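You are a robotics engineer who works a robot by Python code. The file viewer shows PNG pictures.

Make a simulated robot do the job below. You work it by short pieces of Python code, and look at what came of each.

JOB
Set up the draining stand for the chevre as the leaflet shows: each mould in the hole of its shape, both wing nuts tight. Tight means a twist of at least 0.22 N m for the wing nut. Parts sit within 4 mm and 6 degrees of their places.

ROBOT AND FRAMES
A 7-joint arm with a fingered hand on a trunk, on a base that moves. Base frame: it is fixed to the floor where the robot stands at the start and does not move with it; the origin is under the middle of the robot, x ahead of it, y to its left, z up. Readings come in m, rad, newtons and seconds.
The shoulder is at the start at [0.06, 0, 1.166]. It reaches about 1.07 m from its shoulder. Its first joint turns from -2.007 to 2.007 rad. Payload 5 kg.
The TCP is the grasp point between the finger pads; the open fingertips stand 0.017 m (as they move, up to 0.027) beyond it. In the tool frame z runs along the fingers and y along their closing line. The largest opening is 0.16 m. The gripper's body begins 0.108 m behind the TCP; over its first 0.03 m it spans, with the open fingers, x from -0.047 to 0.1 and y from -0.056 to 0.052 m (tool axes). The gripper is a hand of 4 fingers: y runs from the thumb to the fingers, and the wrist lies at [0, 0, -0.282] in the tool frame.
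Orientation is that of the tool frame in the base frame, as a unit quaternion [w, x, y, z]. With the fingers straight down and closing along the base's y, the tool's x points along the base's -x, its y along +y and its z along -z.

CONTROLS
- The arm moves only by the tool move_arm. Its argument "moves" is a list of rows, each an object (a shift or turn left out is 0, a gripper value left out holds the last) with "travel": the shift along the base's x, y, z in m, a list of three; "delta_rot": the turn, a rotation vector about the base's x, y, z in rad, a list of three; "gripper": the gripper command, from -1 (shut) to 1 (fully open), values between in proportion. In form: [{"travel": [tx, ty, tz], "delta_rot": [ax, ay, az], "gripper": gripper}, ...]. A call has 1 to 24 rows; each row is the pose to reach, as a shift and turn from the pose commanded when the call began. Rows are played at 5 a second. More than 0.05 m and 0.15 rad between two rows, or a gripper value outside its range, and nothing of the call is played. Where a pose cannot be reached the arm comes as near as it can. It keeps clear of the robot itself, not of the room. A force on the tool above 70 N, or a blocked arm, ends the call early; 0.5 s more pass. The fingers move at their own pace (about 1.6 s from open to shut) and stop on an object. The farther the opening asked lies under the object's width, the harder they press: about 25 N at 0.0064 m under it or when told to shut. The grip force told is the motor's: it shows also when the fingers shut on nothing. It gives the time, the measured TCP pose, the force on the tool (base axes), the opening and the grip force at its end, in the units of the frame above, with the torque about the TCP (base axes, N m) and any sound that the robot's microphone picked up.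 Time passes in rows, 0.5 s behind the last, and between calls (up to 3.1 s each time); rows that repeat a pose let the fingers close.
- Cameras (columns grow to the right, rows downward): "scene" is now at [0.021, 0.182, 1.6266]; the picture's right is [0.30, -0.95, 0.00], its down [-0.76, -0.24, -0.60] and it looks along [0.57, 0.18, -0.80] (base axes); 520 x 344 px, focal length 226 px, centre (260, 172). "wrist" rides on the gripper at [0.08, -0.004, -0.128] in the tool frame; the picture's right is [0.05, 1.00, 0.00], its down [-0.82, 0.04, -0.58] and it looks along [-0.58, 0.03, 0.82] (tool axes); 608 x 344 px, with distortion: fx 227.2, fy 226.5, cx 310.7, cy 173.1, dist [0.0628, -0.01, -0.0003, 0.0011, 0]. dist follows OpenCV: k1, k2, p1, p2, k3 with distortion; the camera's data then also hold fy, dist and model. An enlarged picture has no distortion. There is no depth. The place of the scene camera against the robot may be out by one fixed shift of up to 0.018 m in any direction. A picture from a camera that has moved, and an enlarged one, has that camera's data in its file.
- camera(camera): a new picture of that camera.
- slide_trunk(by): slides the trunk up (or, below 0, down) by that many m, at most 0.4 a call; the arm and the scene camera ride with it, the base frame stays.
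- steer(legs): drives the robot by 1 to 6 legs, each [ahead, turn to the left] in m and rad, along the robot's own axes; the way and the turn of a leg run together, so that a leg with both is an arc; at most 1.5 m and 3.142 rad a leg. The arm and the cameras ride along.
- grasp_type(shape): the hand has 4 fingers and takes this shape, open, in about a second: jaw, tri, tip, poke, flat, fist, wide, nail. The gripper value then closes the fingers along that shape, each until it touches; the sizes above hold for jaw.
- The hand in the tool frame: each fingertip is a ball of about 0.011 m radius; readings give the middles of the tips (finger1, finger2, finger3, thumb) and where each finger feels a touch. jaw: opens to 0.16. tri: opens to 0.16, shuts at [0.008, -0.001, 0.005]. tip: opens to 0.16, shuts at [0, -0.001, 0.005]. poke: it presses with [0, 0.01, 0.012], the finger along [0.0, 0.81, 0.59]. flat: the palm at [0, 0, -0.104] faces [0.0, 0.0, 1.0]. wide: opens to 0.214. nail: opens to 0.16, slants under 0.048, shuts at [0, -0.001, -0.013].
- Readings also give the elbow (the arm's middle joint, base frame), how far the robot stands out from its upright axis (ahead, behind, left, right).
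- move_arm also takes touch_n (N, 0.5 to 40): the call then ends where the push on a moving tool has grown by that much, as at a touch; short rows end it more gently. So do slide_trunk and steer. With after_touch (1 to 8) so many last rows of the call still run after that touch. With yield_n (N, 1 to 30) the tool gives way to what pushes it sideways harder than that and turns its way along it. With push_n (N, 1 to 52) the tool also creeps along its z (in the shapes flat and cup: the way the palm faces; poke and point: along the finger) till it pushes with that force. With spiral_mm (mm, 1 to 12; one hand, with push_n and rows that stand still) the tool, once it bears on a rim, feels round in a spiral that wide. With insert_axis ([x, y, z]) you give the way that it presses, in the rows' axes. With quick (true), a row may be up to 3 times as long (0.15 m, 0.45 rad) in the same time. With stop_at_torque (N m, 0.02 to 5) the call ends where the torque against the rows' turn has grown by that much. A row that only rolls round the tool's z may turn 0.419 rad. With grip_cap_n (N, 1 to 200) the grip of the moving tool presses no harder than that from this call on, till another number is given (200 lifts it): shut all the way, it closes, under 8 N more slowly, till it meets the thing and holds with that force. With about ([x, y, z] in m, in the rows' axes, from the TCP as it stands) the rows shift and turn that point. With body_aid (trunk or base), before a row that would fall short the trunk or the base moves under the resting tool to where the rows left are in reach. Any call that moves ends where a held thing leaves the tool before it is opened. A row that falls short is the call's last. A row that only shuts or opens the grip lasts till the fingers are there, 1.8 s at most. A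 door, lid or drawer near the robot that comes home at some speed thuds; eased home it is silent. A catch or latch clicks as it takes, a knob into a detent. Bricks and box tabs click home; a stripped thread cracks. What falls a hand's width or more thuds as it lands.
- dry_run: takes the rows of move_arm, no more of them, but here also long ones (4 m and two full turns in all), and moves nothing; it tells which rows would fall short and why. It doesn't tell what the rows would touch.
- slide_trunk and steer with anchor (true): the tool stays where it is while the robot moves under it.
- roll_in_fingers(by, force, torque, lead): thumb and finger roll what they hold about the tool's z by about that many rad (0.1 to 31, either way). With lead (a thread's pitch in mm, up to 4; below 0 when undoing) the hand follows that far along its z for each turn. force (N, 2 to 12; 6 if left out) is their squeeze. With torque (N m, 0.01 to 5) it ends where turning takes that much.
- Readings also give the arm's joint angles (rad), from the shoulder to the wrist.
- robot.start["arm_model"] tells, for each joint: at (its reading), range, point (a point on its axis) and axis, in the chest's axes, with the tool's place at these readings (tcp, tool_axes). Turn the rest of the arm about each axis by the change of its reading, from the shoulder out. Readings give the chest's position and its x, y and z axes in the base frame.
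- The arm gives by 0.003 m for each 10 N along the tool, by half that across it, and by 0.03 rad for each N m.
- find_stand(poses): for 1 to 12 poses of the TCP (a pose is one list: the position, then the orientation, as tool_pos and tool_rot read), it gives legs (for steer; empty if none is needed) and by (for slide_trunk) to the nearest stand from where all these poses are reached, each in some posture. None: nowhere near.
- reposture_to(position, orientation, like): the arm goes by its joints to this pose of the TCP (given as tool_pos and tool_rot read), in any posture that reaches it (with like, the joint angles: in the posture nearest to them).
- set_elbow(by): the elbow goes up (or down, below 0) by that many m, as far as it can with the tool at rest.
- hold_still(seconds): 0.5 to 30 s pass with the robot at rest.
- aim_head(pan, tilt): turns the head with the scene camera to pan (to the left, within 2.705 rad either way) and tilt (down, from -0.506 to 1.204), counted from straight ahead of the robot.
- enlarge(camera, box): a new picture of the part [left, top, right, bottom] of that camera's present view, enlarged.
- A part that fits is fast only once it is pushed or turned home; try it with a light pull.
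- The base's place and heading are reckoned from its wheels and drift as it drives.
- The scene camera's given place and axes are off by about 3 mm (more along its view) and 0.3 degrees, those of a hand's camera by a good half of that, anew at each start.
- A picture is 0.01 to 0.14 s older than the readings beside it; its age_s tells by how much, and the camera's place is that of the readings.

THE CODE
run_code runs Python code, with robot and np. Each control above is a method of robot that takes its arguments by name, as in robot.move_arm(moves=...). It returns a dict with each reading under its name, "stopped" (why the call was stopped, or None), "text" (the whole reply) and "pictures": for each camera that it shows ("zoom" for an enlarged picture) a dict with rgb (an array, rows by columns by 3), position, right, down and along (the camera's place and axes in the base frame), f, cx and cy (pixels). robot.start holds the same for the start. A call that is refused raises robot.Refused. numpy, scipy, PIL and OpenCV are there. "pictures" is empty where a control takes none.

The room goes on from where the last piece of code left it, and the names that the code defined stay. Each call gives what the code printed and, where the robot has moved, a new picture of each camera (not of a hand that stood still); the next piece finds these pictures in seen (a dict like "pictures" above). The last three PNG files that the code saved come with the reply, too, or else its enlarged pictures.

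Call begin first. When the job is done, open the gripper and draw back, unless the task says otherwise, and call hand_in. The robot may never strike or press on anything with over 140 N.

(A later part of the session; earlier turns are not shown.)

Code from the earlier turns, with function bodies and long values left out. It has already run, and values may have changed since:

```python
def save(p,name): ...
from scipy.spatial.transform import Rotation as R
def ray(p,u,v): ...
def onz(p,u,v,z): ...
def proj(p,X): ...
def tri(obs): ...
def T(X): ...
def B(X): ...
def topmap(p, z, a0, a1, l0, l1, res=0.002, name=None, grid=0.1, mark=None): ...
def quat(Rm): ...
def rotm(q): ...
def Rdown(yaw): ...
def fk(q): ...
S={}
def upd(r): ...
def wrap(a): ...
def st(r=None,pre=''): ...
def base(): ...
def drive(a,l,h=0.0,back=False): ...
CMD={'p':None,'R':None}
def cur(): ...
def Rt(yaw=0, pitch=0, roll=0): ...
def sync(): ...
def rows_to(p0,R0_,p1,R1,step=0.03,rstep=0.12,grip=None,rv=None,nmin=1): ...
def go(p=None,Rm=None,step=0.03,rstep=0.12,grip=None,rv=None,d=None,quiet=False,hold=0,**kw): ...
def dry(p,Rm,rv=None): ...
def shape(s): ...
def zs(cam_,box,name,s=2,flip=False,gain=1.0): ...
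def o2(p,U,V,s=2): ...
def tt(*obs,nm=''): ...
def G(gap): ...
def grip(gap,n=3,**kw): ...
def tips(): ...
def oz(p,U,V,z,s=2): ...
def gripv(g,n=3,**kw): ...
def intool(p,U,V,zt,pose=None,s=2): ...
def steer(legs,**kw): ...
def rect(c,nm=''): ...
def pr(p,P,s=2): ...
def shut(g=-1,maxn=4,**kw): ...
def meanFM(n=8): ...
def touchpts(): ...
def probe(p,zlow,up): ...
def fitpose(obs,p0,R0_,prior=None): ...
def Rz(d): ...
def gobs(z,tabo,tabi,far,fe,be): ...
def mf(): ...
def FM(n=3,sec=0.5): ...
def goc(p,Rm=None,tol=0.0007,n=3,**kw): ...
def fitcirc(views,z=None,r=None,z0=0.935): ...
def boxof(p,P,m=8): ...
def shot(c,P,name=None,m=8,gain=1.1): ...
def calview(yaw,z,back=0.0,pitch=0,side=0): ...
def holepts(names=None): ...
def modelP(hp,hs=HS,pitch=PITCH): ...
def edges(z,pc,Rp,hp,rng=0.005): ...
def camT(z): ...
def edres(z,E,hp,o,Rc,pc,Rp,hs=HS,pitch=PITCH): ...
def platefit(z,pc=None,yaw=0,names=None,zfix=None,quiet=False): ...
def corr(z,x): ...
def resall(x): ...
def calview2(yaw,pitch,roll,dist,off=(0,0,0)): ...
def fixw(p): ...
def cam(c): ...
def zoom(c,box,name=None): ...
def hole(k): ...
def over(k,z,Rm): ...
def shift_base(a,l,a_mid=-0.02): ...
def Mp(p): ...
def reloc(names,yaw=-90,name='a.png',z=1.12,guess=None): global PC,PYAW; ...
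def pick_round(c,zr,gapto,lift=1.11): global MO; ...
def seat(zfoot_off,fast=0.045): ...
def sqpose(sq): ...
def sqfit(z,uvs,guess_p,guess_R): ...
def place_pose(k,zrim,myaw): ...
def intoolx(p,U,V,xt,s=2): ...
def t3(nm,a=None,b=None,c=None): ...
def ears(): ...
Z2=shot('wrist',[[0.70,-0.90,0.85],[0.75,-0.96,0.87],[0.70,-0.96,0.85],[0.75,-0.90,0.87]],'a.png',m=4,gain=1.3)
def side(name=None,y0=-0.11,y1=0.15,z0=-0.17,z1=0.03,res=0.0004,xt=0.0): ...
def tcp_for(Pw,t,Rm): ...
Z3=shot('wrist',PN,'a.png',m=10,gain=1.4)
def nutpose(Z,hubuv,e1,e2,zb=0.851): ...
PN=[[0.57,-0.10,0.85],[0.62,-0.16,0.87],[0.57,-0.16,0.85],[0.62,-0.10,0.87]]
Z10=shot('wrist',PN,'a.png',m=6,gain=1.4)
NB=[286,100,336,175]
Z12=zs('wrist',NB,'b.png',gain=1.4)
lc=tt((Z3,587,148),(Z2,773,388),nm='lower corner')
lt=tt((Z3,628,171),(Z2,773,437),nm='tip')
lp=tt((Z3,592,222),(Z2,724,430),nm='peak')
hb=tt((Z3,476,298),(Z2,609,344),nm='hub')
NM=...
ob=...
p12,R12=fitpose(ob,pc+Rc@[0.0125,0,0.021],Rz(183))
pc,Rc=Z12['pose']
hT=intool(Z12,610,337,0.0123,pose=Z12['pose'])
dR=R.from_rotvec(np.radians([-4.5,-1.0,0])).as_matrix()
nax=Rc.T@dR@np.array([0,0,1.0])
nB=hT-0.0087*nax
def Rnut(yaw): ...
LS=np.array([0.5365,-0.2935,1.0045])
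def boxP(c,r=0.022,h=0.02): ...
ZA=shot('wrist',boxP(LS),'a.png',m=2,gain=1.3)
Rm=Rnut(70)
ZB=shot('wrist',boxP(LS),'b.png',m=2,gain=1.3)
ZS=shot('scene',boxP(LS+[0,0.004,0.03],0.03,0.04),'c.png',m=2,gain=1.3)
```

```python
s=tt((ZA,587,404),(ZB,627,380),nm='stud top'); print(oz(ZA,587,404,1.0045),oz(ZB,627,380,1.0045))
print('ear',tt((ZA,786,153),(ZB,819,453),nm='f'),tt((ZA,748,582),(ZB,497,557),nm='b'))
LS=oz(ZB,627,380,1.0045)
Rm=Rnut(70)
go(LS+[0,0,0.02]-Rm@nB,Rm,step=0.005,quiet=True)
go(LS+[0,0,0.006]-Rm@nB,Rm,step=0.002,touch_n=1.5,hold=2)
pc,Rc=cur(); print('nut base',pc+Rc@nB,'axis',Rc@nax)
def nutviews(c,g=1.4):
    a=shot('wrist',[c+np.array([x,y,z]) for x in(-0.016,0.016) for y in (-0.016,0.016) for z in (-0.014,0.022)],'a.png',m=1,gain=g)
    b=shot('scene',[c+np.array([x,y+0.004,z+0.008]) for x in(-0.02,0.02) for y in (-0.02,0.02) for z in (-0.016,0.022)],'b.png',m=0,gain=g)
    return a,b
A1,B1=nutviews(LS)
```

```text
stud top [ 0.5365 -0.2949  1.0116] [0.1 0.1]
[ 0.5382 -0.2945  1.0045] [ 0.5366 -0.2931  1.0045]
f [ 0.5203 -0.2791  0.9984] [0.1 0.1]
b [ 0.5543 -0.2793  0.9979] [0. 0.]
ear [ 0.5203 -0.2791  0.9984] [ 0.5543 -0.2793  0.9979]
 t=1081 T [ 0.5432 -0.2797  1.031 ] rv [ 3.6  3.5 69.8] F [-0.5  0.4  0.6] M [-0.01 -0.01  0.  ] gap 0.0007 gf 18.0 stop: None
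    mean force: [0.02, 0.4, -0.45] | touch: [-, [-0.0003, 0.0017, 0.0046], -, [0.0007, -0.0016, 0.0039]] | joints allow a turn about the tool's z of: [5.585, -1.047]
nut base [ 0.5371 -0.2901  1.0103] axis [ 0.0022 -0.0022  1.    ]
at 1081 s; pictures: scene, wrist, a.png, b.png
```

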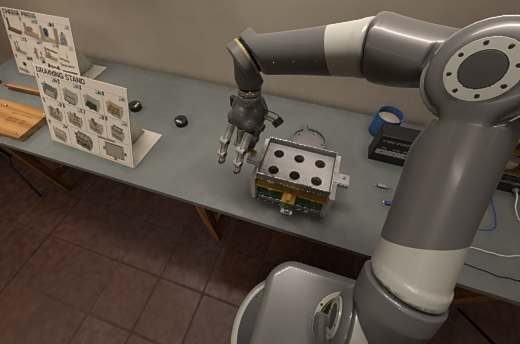

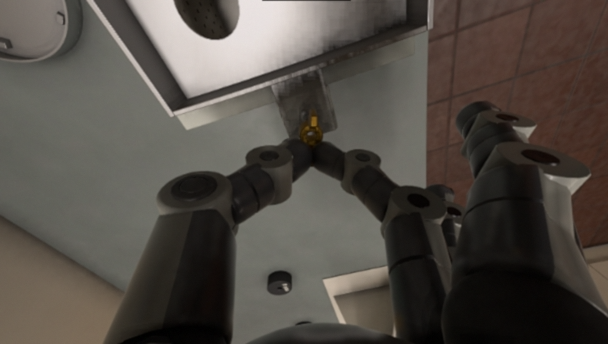

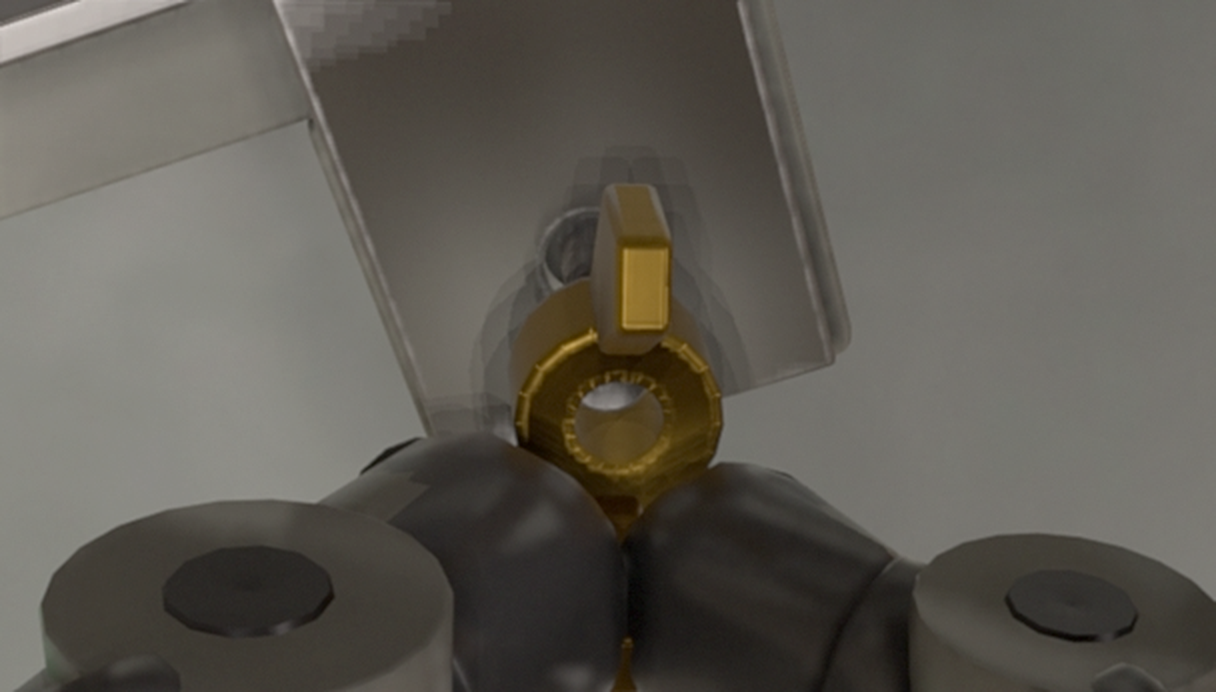

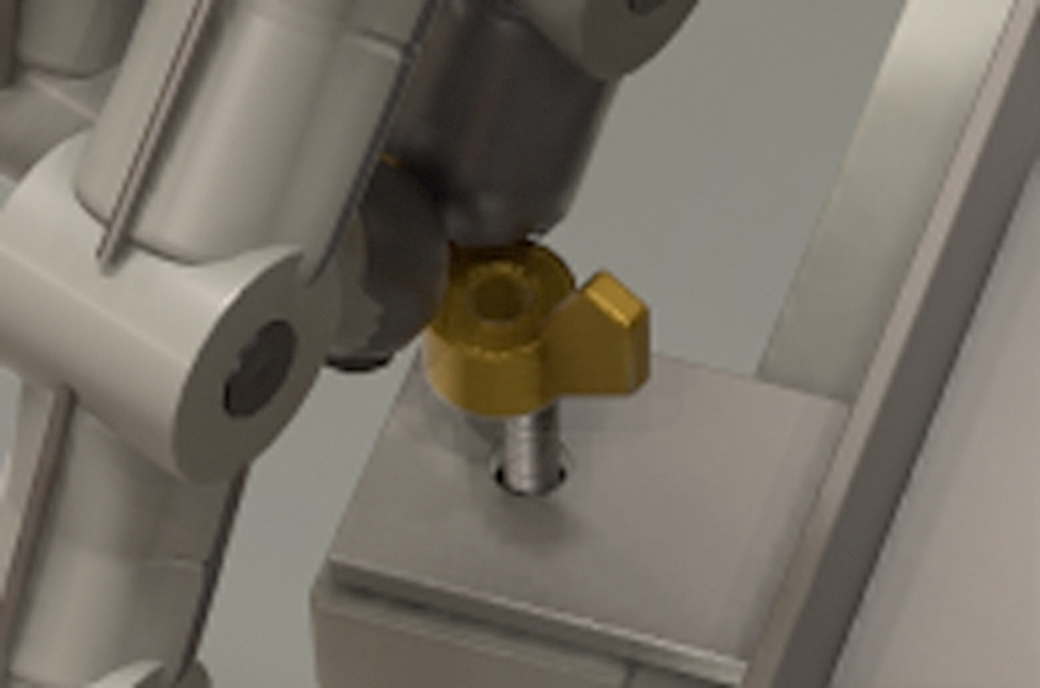

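```python
def rayT(p,U,V):
    o,d=ray(*o2(p,U,V)); d=T(d); return T(o),d/np.linalg.norm(d)
def cross2(r1,r2):
    A=np.zeros((3,3));b=np.zeros(3)
    for o,d in (r1,r2):
        M=np.eye(3)-np.outer(d,d); A+=M; b+=M@o
    X=np.linalg.solve(A,b); return X,[np.linalg.norm(np.cross(X-o,d))*1000 for o,d in (r1,r2)]
pc,Rc=cur(); Hn=pc+Rc@hT; print('nut hole top',Hn,oz(A1,620,423,Hn[2]))
o,d=rayT(B1,497,299); off=(Hn-o)-d*((Hn-o)@d); print('scene shift',off)
def rs(p,U,V):
    o,d=rayT(p,U,V); return o+off,d
print('ear hole',cross2(rayT(A1,590,258),rs(B1,530,471)))
print('ear corner',cross2(rayT(A1,833,364),rs(B1,331,556)))
print('stud top',cross2(rayT(ZB,627,380),rs(ZS,526,378)),'hole',cross2(rayT(ZB,613,350),rs(ZS,527,432)))
```

```text
nut hole top [ 0.5371 -0.2901  1.019 ] [ 0.5372 -0.291   1.019 ]
scene shift [-0.0018 -0.0058 -0.003 ]
ear hole (array([ 0.5367, -0.2934,  0.9924]), [np.float64(0.2784072412533995), np.float64(0.2784072412534981)])
ear corner (array([ 0.5193, -0.2775,  0.9934]), [np.float64(0.26262249802565113), np.float64(0.26262249802565424)])
stud top (array([ 0.5366, -0.2933,  1.0059]), [np.float64(0.08995263064752396), np.float64(0.08995263064752253)]) hole (array([ 0.537 , -0.2931,  0.9928]), [np.float64(0.24597443592546606), np.float64(0.2459744359255533)])
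at 1081 s; pictures: none, as the robot has not moved
```

```python
LS=np.array([0.5364,-0.2936,1.0057])
go(d=[-0.0007,-0.003,-0.001],step=0.001,touch_n=1.5,hold=2)
pc,Rc=cur(); print('nut base',pc+Rc@nB)
A2,B2=nutviews(LS)
```

```text
t=1083 T [ 0.5431 -0.2843  1.0305] rv [ 3.7  3.5 69.8] F [ 0.4  0.7 -0.1] M [-0.01  0.01  0.02] gap 0.0007 gf 18.3 stop: None
    mean force: [-0.12, 0.14, -0.49] | touch: [-, [-0.0001, 0.0021, 0.0047], -, [0.0008, -0.0022, 0.0042]] | joints allow a turn about the tool's z of: [5.585, -1.047]
nut base [ 0.537  -0.2947  1.0098]
at 1083 s; pictures: scene, wrist, a.png, b.png
```

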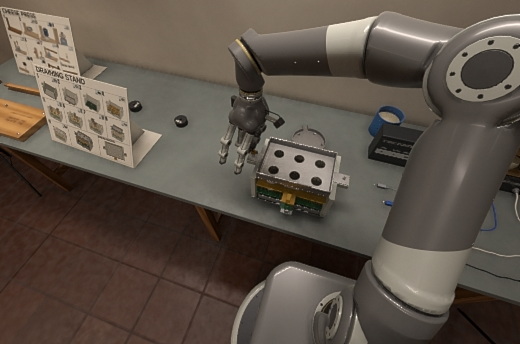

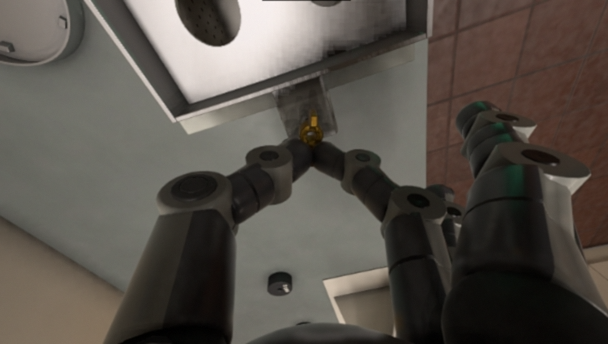

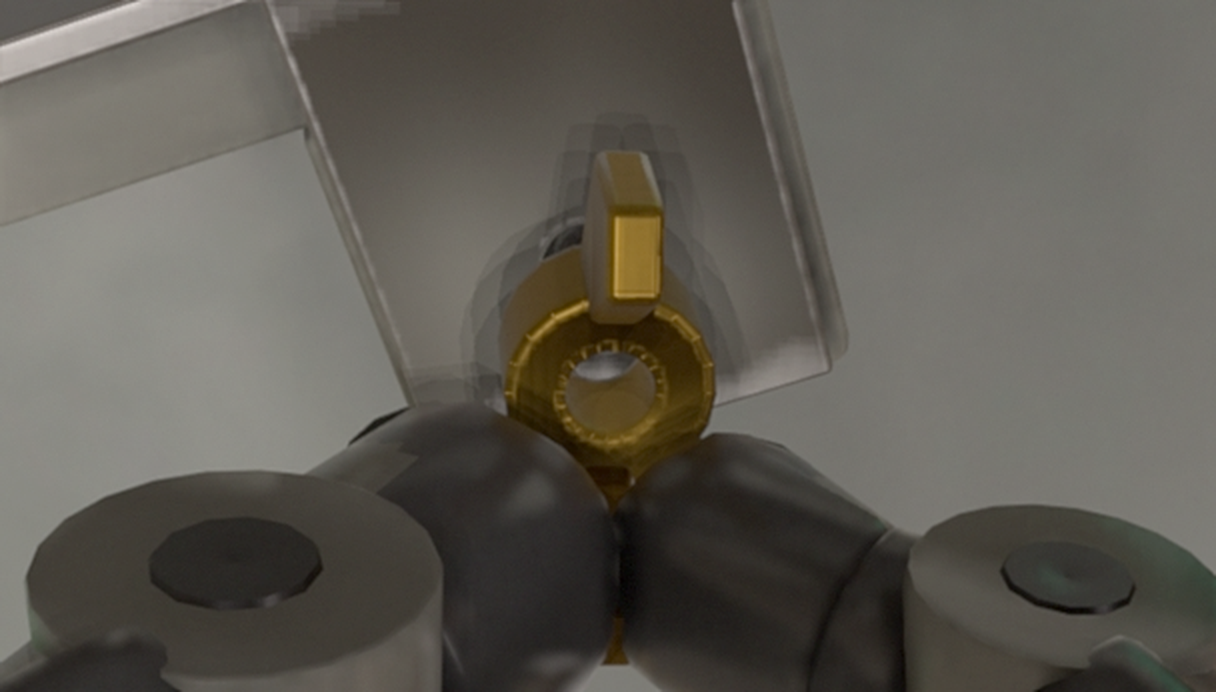

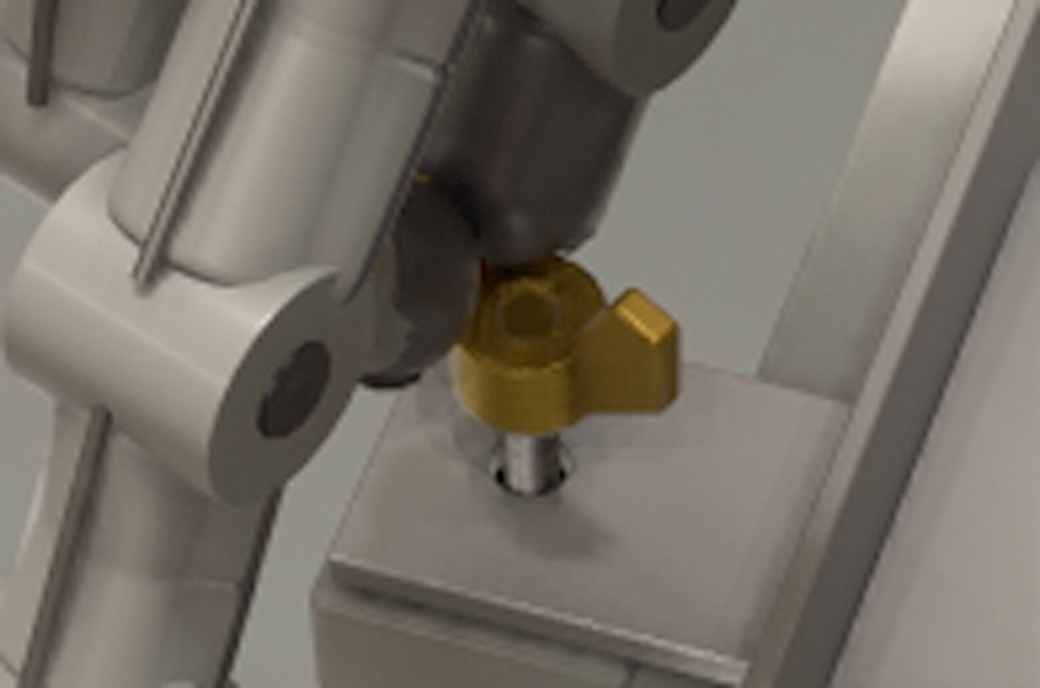

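```python
pc,Rc=cur(); Hn=pc+Rc@hT
print('hole',oz(A2,610,393,Hn[2]),'ear corner',oz(A2,830,371,0.9925),oz(A1,833,364,0.9925),oz(ZB,819,453,0.9925), 'stud in ZB',oz(ZB,627,380,1.0057))
print('scene: hole',cross2(rayT(A2,610,393),rs(B2,527,314)))
r=go(d=[0,0,-0.008],step=0.0005,touch_n=1.5)
pc,Rc=cur(); print('nut base',pc+Rc@nB); print(FM())
A3,B3=nutviews(LS)
```

```text
hole [ 0.5369 -0.2934  1.0185] ear corner [ 0.5193 -0.2764  0.9925] [ 0.5192 -0.2773  0.9925] [ 0.5198 -0.2772  0.9925] stud in ZB [ 0.5366 -0.2934  1.0057]
scene: hole (array([ 0.5369, -0.2932,  1.018 ]), [np.float64(0.09880888972536064), np.float64(0.09880888972536621)])
 t=1086 T [ 0.5412 -0.2829  1.0221] rv [ 3.7  3.5 69.8] F [-0.4 -0.3 -0.1] M [-0.01 -0.02 -0.02] gap 0.0008 gf 18.1 stop: None
    touch: [-, [0.0001, 0.0022, 0.0056], -, [0.0002, -0.0019, 0.0041]] | joints allow a turn about the tool's z of: [5.585, -1.047]
nut base [ 0.5351 -0.2933  1.0014]
(array([ 0.1943, -0.0174, -0.2233]), array([-0.0006,  0.0047, -0.0067]))
at 1088 s; pictures: scene, wrist, a.png, b.png
```

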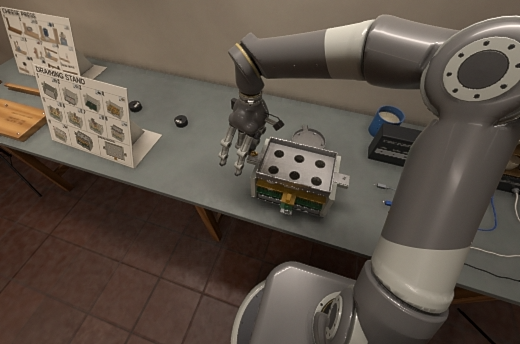

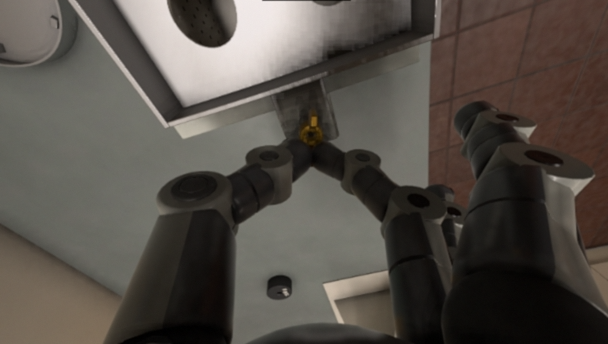

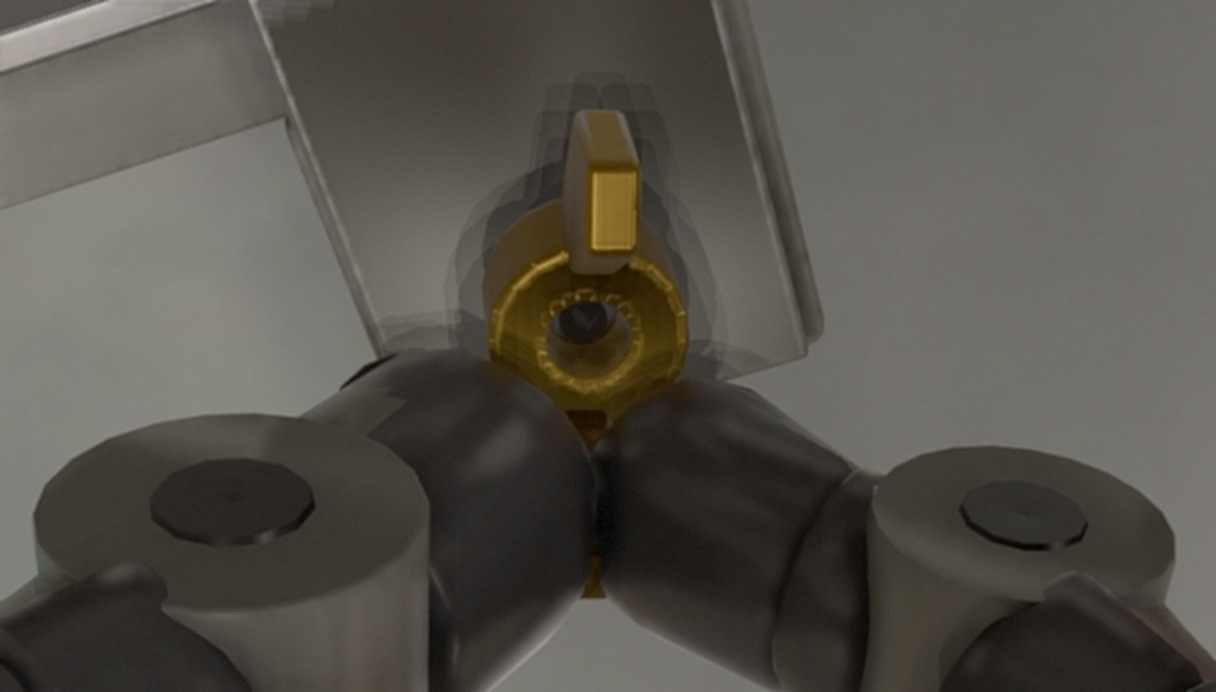

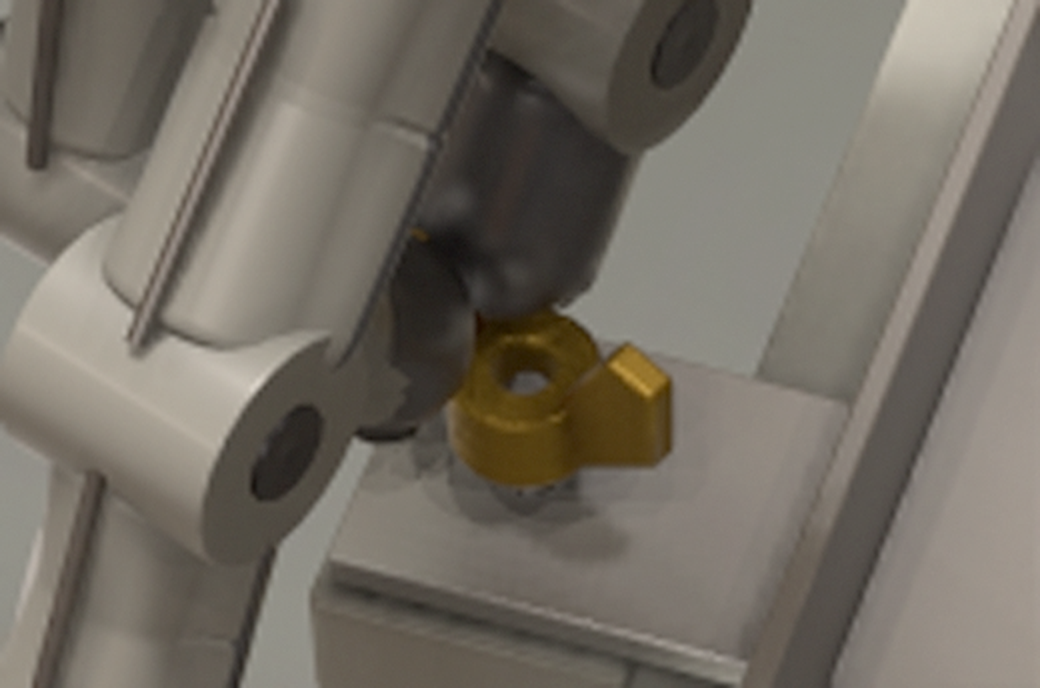

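```python
r=go(d=[0.0005,0,-0.007],step=0.0005,touch_n=1.5)
pc,Rc=cur(); print('nut base',pc+Rc@nB); print(FM())
A3,B3=nutviews(LS)
```

```text
t=1090 T [ 0.541  -0.2827  1.0204] rv [ 3.6  3.5 69.8] F [-0.1 -0.  -1.9] M [-0.02  0.01  0.04] gap 0.0008 gf 18.0 stop: stopped in row 6: the force on the tool changed by as much as was asked; the commanded pose now lies on the row's line, as far along as the tool got
    touch: [-, [0.0005, 0.0024, 0.0058], -, [0.0004, -0.0016, 0.0039]] | joints allow a turn about the tool's z of: [5.585, -1.047] | stopped in row 6: the force on the tool changed by as much as was asked; the commanded pose now lies on the row's line, as far along as the tool got
nut base [ 0.5349 -0.2931  0.9997]
(array([-0.6817, -0.5788, -1.6867]), array([-0.0168,  0.0218, -0.0167]))
at 1091 s; pictures: scene, wrist, a.png, b.png
```

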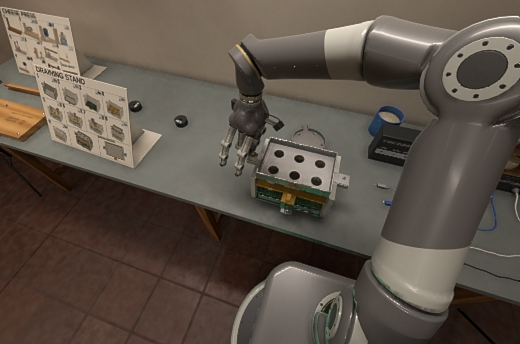

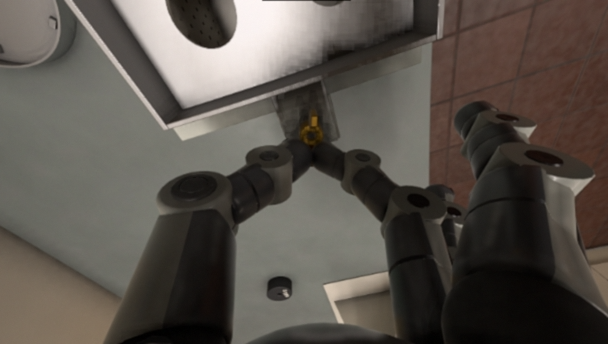

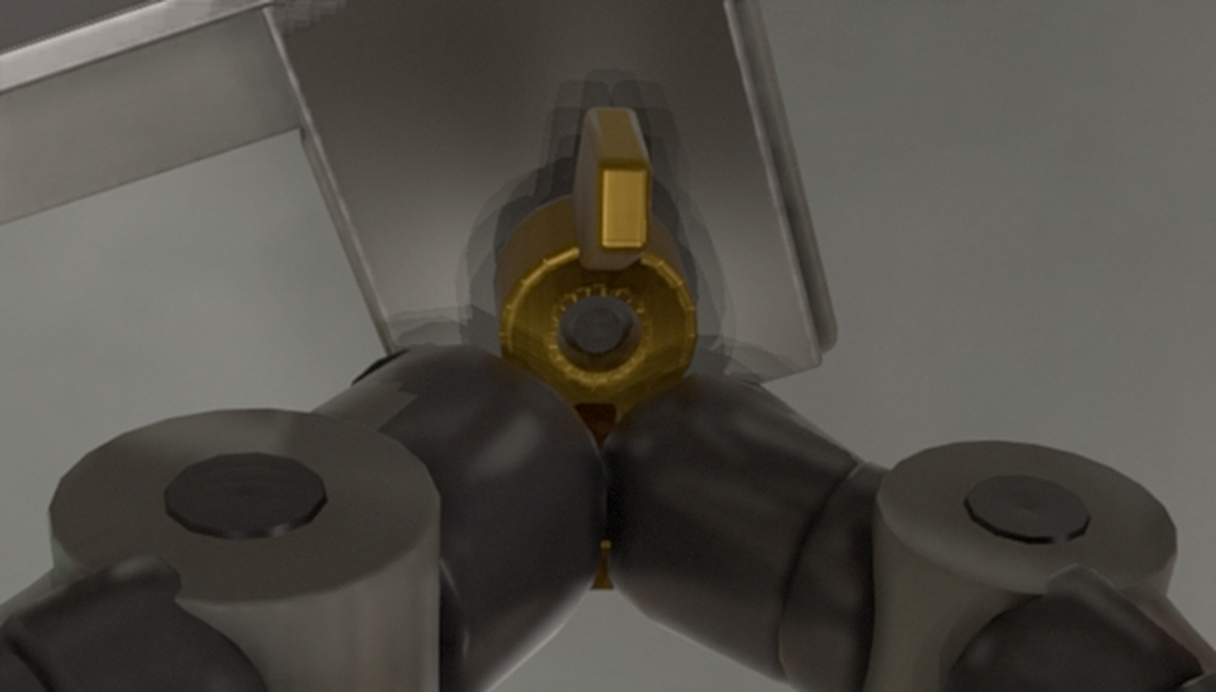

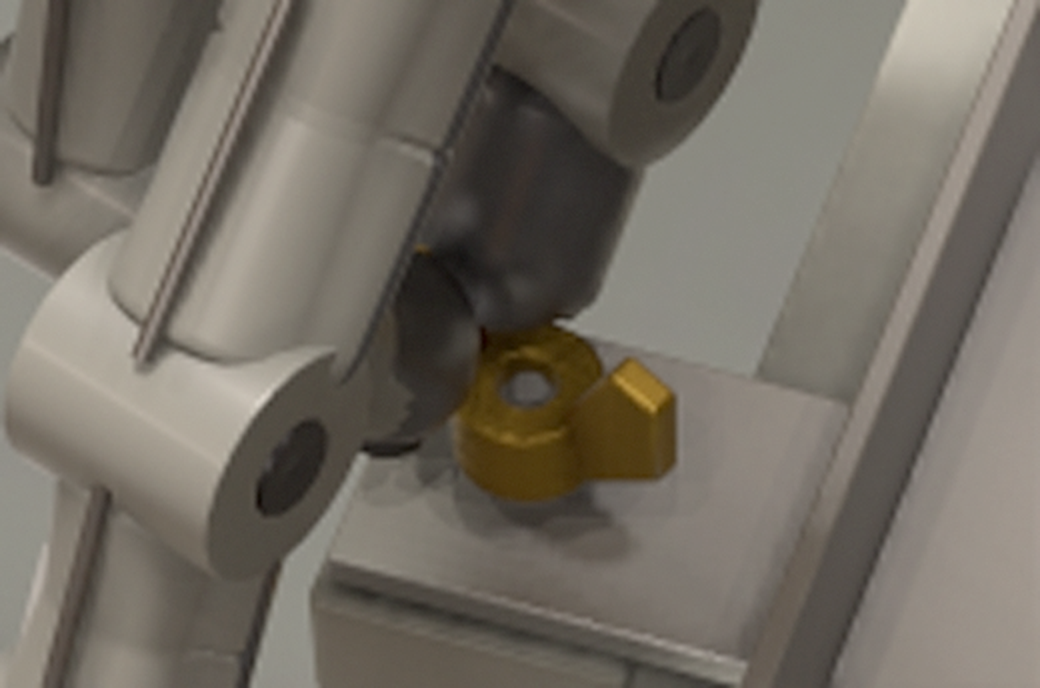

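```python
def arc(c,deg,dz=0.0,step=4.0,hold=0,quiet=False,dxy=(0,0),**kw):
    p0,R0_=CMD['p'].copy(),CMD['R'].copy(); n=int(np.ceil(abs(deg)/step)); assert n+hold<=24
    c=np.array([c[0],c[1],p0[2]]); rows=[]
    for i in range(1,n+1):
        f=i/n; Q=Rz(deg*f); p=c+Q@(p0-c)+np.array([dxy[0]*f,dxy[1]*f,dz*f])
        rows.append({'travel':[float(x) for x in B(p-p0)],'delta_rot':[0.0,0.0,float(np.radians(deg*f))]})
    rows+=[dict(rows[-1]) for _ in range(hold)]
    r=upd(robot.move_arm(moves=rows,**kw))
    if r['stopped']: sync()
    else: CMD['p']=p; CMD['R']=Q@R0_
    if not quiet: st(r)
    return r
def TQ(c,n=6):
    F,M=FM(n); p=cur()[0]; rr=p-np.array([c[0],c[1],p[2]])
    t=M[2]+np.cross(rr,F)[2]; print('F',np.round(F,2),'M',np.round(M,3),'torque about stud %.3f'%t); return t
pc,Rc=cur(); cN=pc+Rc@nB
r=arc(cN,-35,dz=-0.0008,step=3,hold=1,stop_at_torque=0.15,touch_n=6)
TQ(cN,3)
if not r['stopped']:
    r=arc(cN,-30,dz=-0.0003,step=3,hold=1,stop_at_torque=0.15,touch_n=6)
    TQ(cN,3)
A4,B4=nutviews(LS)
```

```text
t=1094 T [ 0.5473 -0.2894  1.0197] rv [ 4.2  2.4 34.9] F [-2.3  2.9 -1.5] M [ 0.03  0.   -0.02] gap 0.0007 gf 17.5 stop: None
    touch: [-, [-0.0007, 0.0017, 0.0046], -, [-0.0003, -0.0022, 0.0044]] | joints allow a turn about the tool's z of: [4.887, -1.571]
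F [-1.57  2.86 -0.87] M [-0.013  0.01  -0.02 ] torque about stud 0.021
 t=1098 T [ 0.5494 -0.2939  1.0191] rv [4.5 1.  5. ] F [1.7 2.3 1.3] M [ 0.04 -0.02 -0.02] gap 0.0002 gf 18.3 stop: None
    touch: [-, [0.0006, 0.0029, 0.0053], -, [0.0, -0.0018, 0.0044]] | joints allow a turn about the tool's z of: [4.363, -2.269]
F [1.68 2.98 0.67] M [ 0.03   0.006 -0.01 ] torque about stud 0.035
at 1099 s; pictures: scene, wrist, a.png, b.png
```

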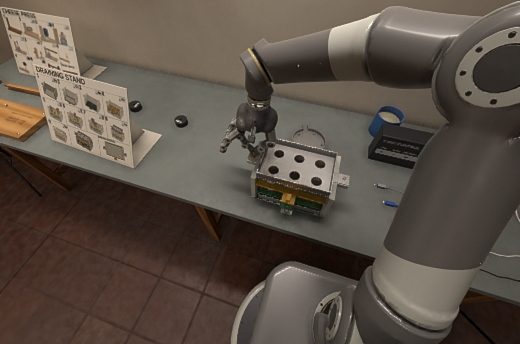

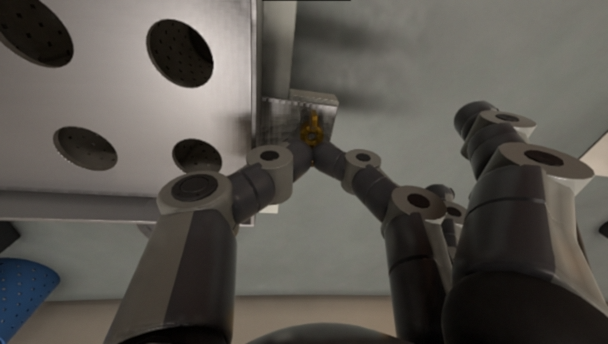

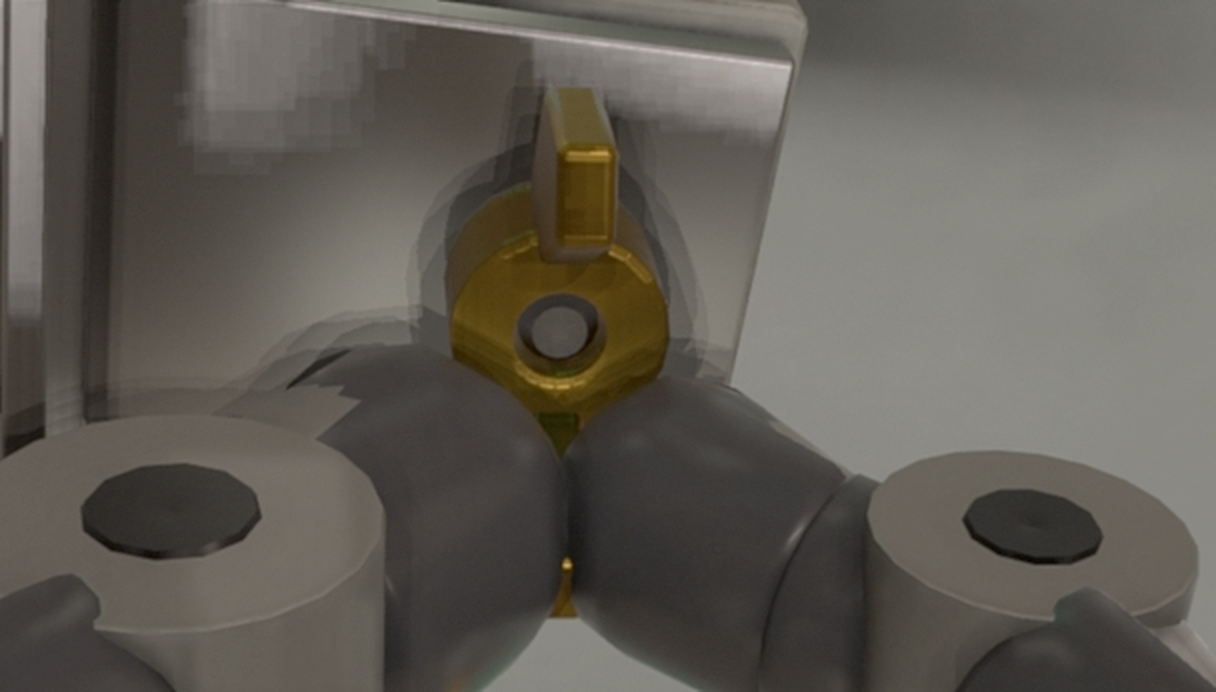

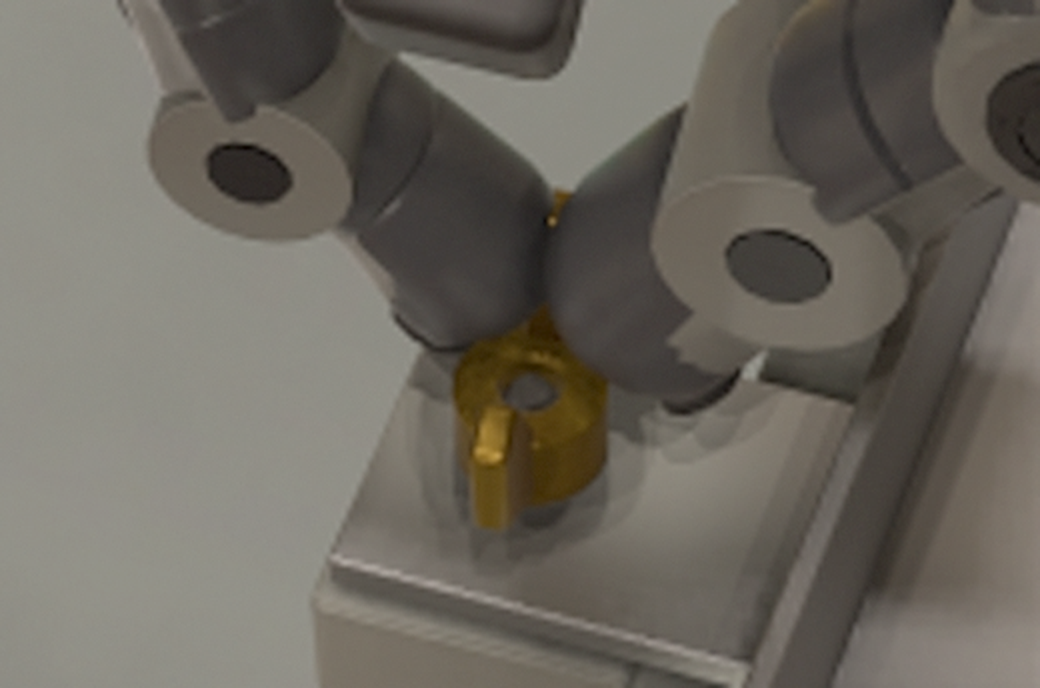

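```python
go(d=[0.0005,0.0012,0.0015],step=0.0005,hold=1); TQ(cN,3)
go(d=[0,0,-0.001],step=0.0005,hold=1); TQ(cN,3)
grip(0.009,n=2)
r=go(d=[0,0.001,0.03],step=0.003,touch_n=2,hold=1)
A4,B4=nutviews(LS)
```

```text
t=1100 T [ 0.5494 -0.2937  1.0194] rv [4.5 1.  5. ] F [ 2.1  0.2 -2.2] M [-0.01 -0.02 -0.02] gap 0.0 gf 17.8 stop: None
    touch: [-, [-0.0004, 0.0027, 0.0049], -, [0.0001, -0.0025, 0.004]] | joints allow a turn about the tool's z of: [4.363, -2.269]
F [ 2.03  1.69 -1.75] M [ 0.016 -0.012 -0.017] torque about stud 0.009
 t=1103 T [ 0.5494 -0.2937  1.0193] rv [4.5 1.  5. ] F [ 2.4  2.2 -0.3] M [-0.01 -0.06 -0.02] gap 0.0 gf 18.1 stop: None
    touch: [-, [-0.0003, 0.0027, 0.0045], -, [-0.0004, -0.0019, 0.0035]] | joints allow a turn about the tool's z of: [4.363, -2.269]
F [2.34 1.47 0.25] M [ 0.018 -0.014 -0.013] torque about stud 0.009
 t=1106 T [ 0.5487 -0.2946  1.0208] rv [4.4 0.9 5. ] F [ 0.8  1.4 -0.3] M [ 0.03 -0.01  0.  ] gap 0.0092 gf 0.0 stop: None
    mean force: [0.67, 0.58, 0.3] | touch: [-, -, -, [0.0008, -0.035, -0.0029]] | joints allow a turn about the tool's z of: [4.363, -2.269]
   tips [[0.0303, 0.1198, -0.011], [-0.0001, 0.0149, 0.0056], [-0.0302, 0.1211, -0.012], [-0.0012, -0.0151, 0.003]]
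 t=1108 T [ 0.548  -0.2912  1.0494] rv [4.4 0.9 5. ] F [ 0.1  0.3 -0.2] M [ 0.   -0.01  0.03] gap 0.0096 gf 0.2 stop: None
    joints allow a turn about the tool's z of: [4.363, -2.094]
at 1108 s; pictures: scene, wrist, a.png, b.png
```

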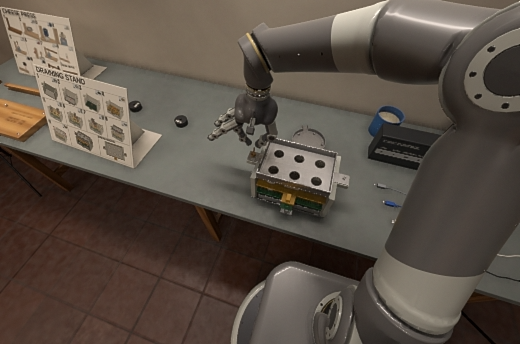

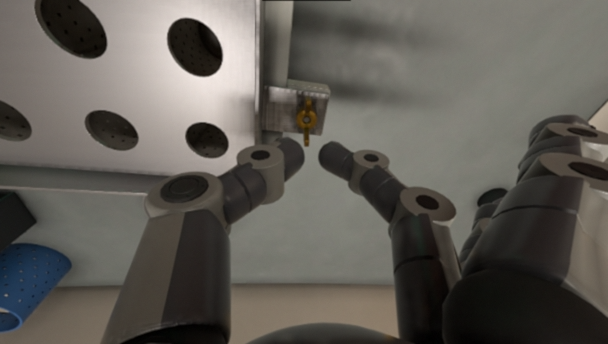

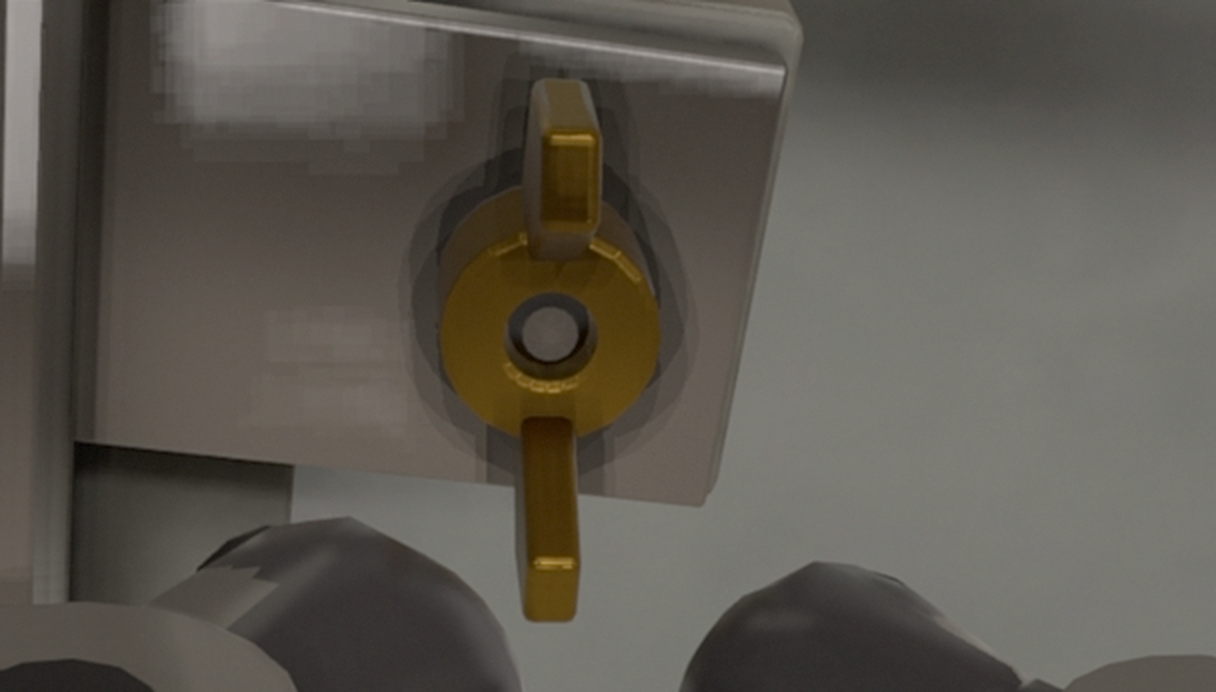

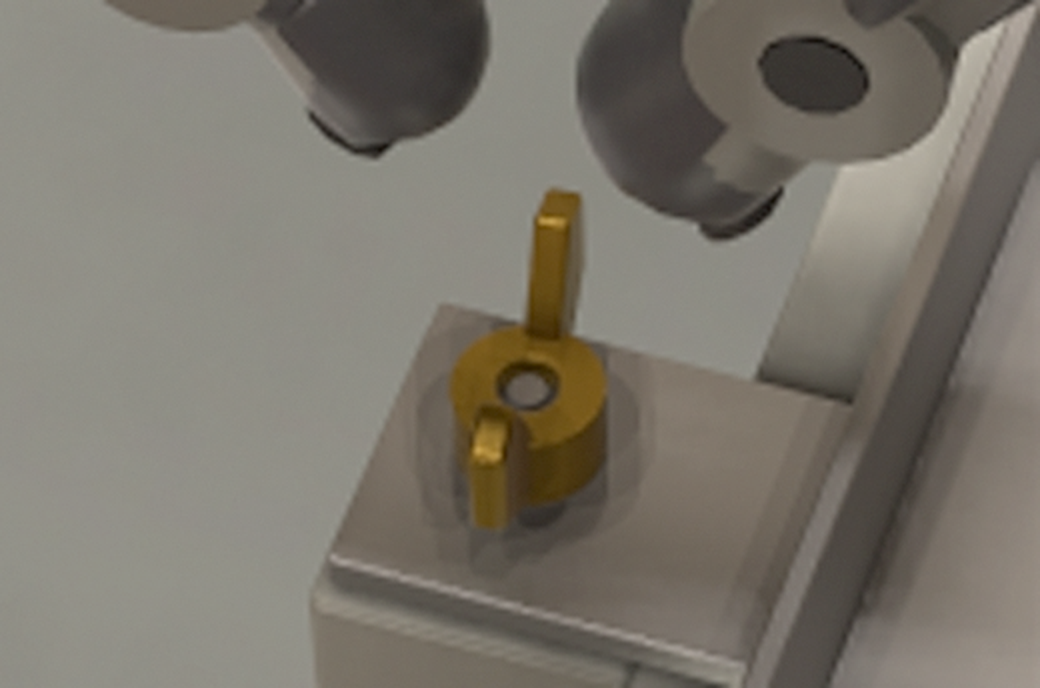

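```python
print('stud',oz(A4,551,335,1.0057),'hub top',oz(A4,551,335,1.0067),'peaks',oz(A4,569,225,1.0186),oz(A4,552,565,1.0186))
go(d=[0,0.01,0.04],step=0.02,quiet=True)
shape('jaw')
TH_=np.array([0.0,-0.0925,0.004])
Rs=Rt(-90,0,0)
def thumb_at(c,th,Rr,z): return np.array([c[0]+Rr*np.cos(np.radians(th)),c[1]+Rr*np.sin(np.radians(th)),z])
go(thumb_at(LS,95,0.021,1.09)-Rs@TH_,Rs,step=0.02,quiet=True)
go(thumb_at(LS,95,0.021,1.045)-Rs@TH_,Rs,step=0.01,touch_n=2,hold=2)
print(tips()[3],S['fingertips'][3])
A5,B5=nutviews(LS)
```

```text
stud [ 0.5377 -0.2952  1.0057] hub top [ 0.5373 -0.2953  1.0067] peaks [ 0.5253 -0.2964  1.0186] [ 0.5497 -0.2944  1.0186]
 t=1110 T [ 0.5478 -0.2808  1.0917] rv [4.3 0.9 5. ] F [-0.1  0.6  0.2] M [ 0.04 -0.    0.02] gap 0.1602 gf 0.0 stop: None
[[0.0298, 0.092, 0.0065], [-0.0002, 0.0869, 0.008], [-0.0304, 0.0915, 0.0065], [-0.0005, -0.0883, 0.0056]]
 t=1116 T [ 0.6279 -0.2718  1.0498] rv [ -0.1   0.4 -89.2] F [ 0.1 -0.8 -0.3] M [-0.01 -0.03 -0.01] gap 0.1602 gf 0.1 stop: None
    mean force: [0.01, 0.21, -0.45] | joints allow a turn about the tool's z of: [2.793, -3.665]
[ 0.5353 -0.2735  1.0462] [-0.0005, -0.0926, 0.0042]
at 1116 s; pictures: scene, wrist, a.png, b.png
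```

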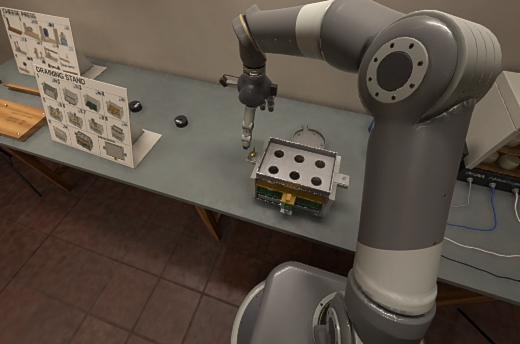

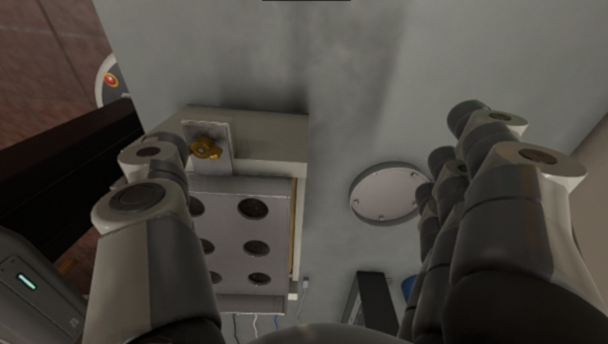

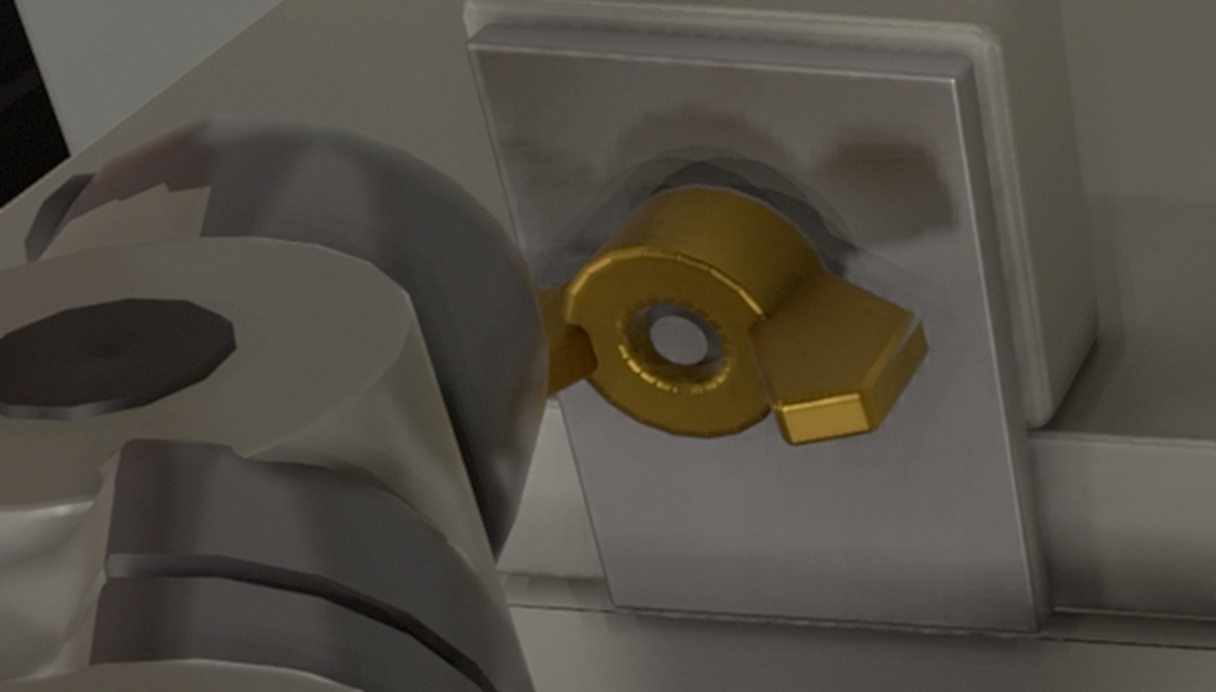

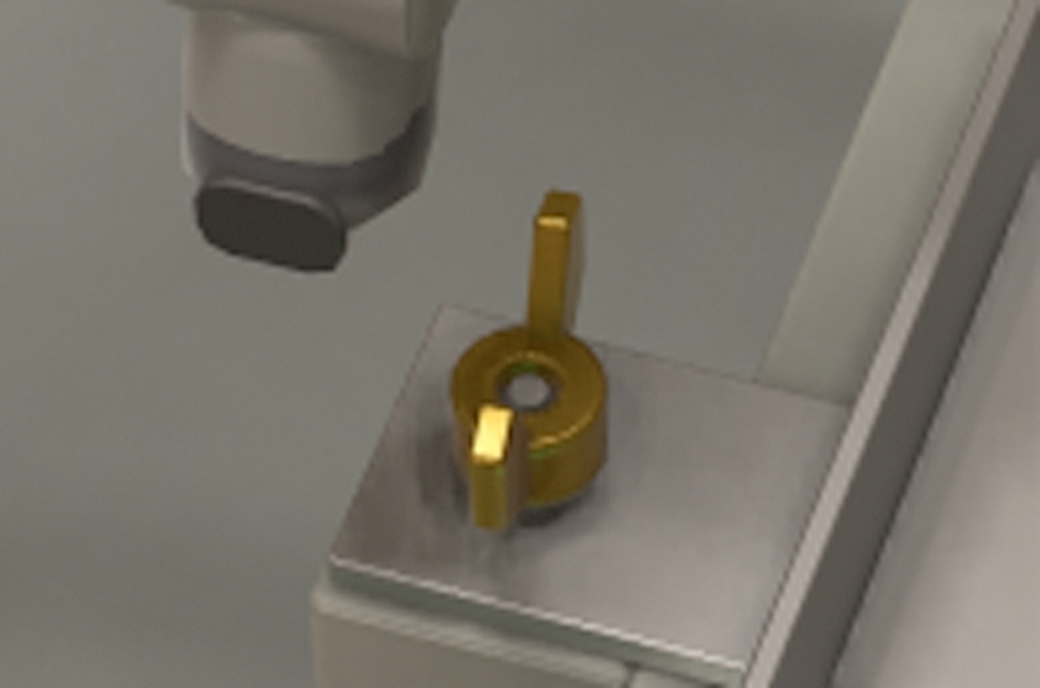

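```python
c5=oz(A5,679,341,1.0057); print('stud',c5, 'rim',oz(A5,1000,652,1.0195))
cL=(c5+LS)/2
def spin(c,th0,deg,Rr,z0,z1,touch=3.0,dstep=15.0):
    n=int(np.ceil(abs(deg)/dstep)); assert n<=24
    p0=CMD['p'].copy(); Rm=CMD['R']; rows=[]
    for i in range(1,n+1):
        p=thumb_at(c,th0+deg*i/n,Rr,z0+(z1-z0)*i/n)-Rm@TH_
        rows.append({'travel':[float(x) for x in B(p-p0)]})
    r=upd(robot.move_arm(moves=rows,touch_n=touch))
    if r['stopped']: sync()
    else: CMD['p']=p
    t=tips()[3]; d=t[:2]-np.array(c[:2])
    print('t=%.0f'%r['t'],'thumb th %.0f R %.4f z %.4f'%(np.degrees(np.arctan2(d[1],d[0])),np.linalg.norm(d),t[2]),'F',np.round(T(r['force']),1),'touch',touchpts() and touchpts()[3],'stop',(r['stopped'] or '')[:40],[l for l in r['text'].split('\n') if 'sound' in l or 'heard' in l])
    return r
Rs=cur()[1]; sync()
r=go(thumb_at(cL,95,0.020,1.0155)-Rs@TH_,Rs,step=0.003,touch_n=2,hold=1)
r=spin(cL,95,-180,0.019,1.0155,1.015)
A6,B6=nutviews(LS)
```

```text
stud [ 0.5355 -0.2956  1.0057] rim [ 0.5604 -0.312   1.0195]
 t=1119 T [ 0.6269 -0.2747  1.0186] rv [  0.    0.4 -89.6] F [0.5 0.2 0.6] M [ 0.01  0.03 -0.04] gap 0.1602 gf 0.1 stop: None
    joints allow a turn about the tool's z of: [2.793, -3.665]
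t=1120 thumb th 49 R 0.0201 z 1.0152 F [ 0.4  1.3 -0.2] touch [ 0.5416 -0.2878  1.0115] stop stopped in row 5: the force on the tool  []
at 1120 s; pictures: scene, wrist, a.png, b.png
```

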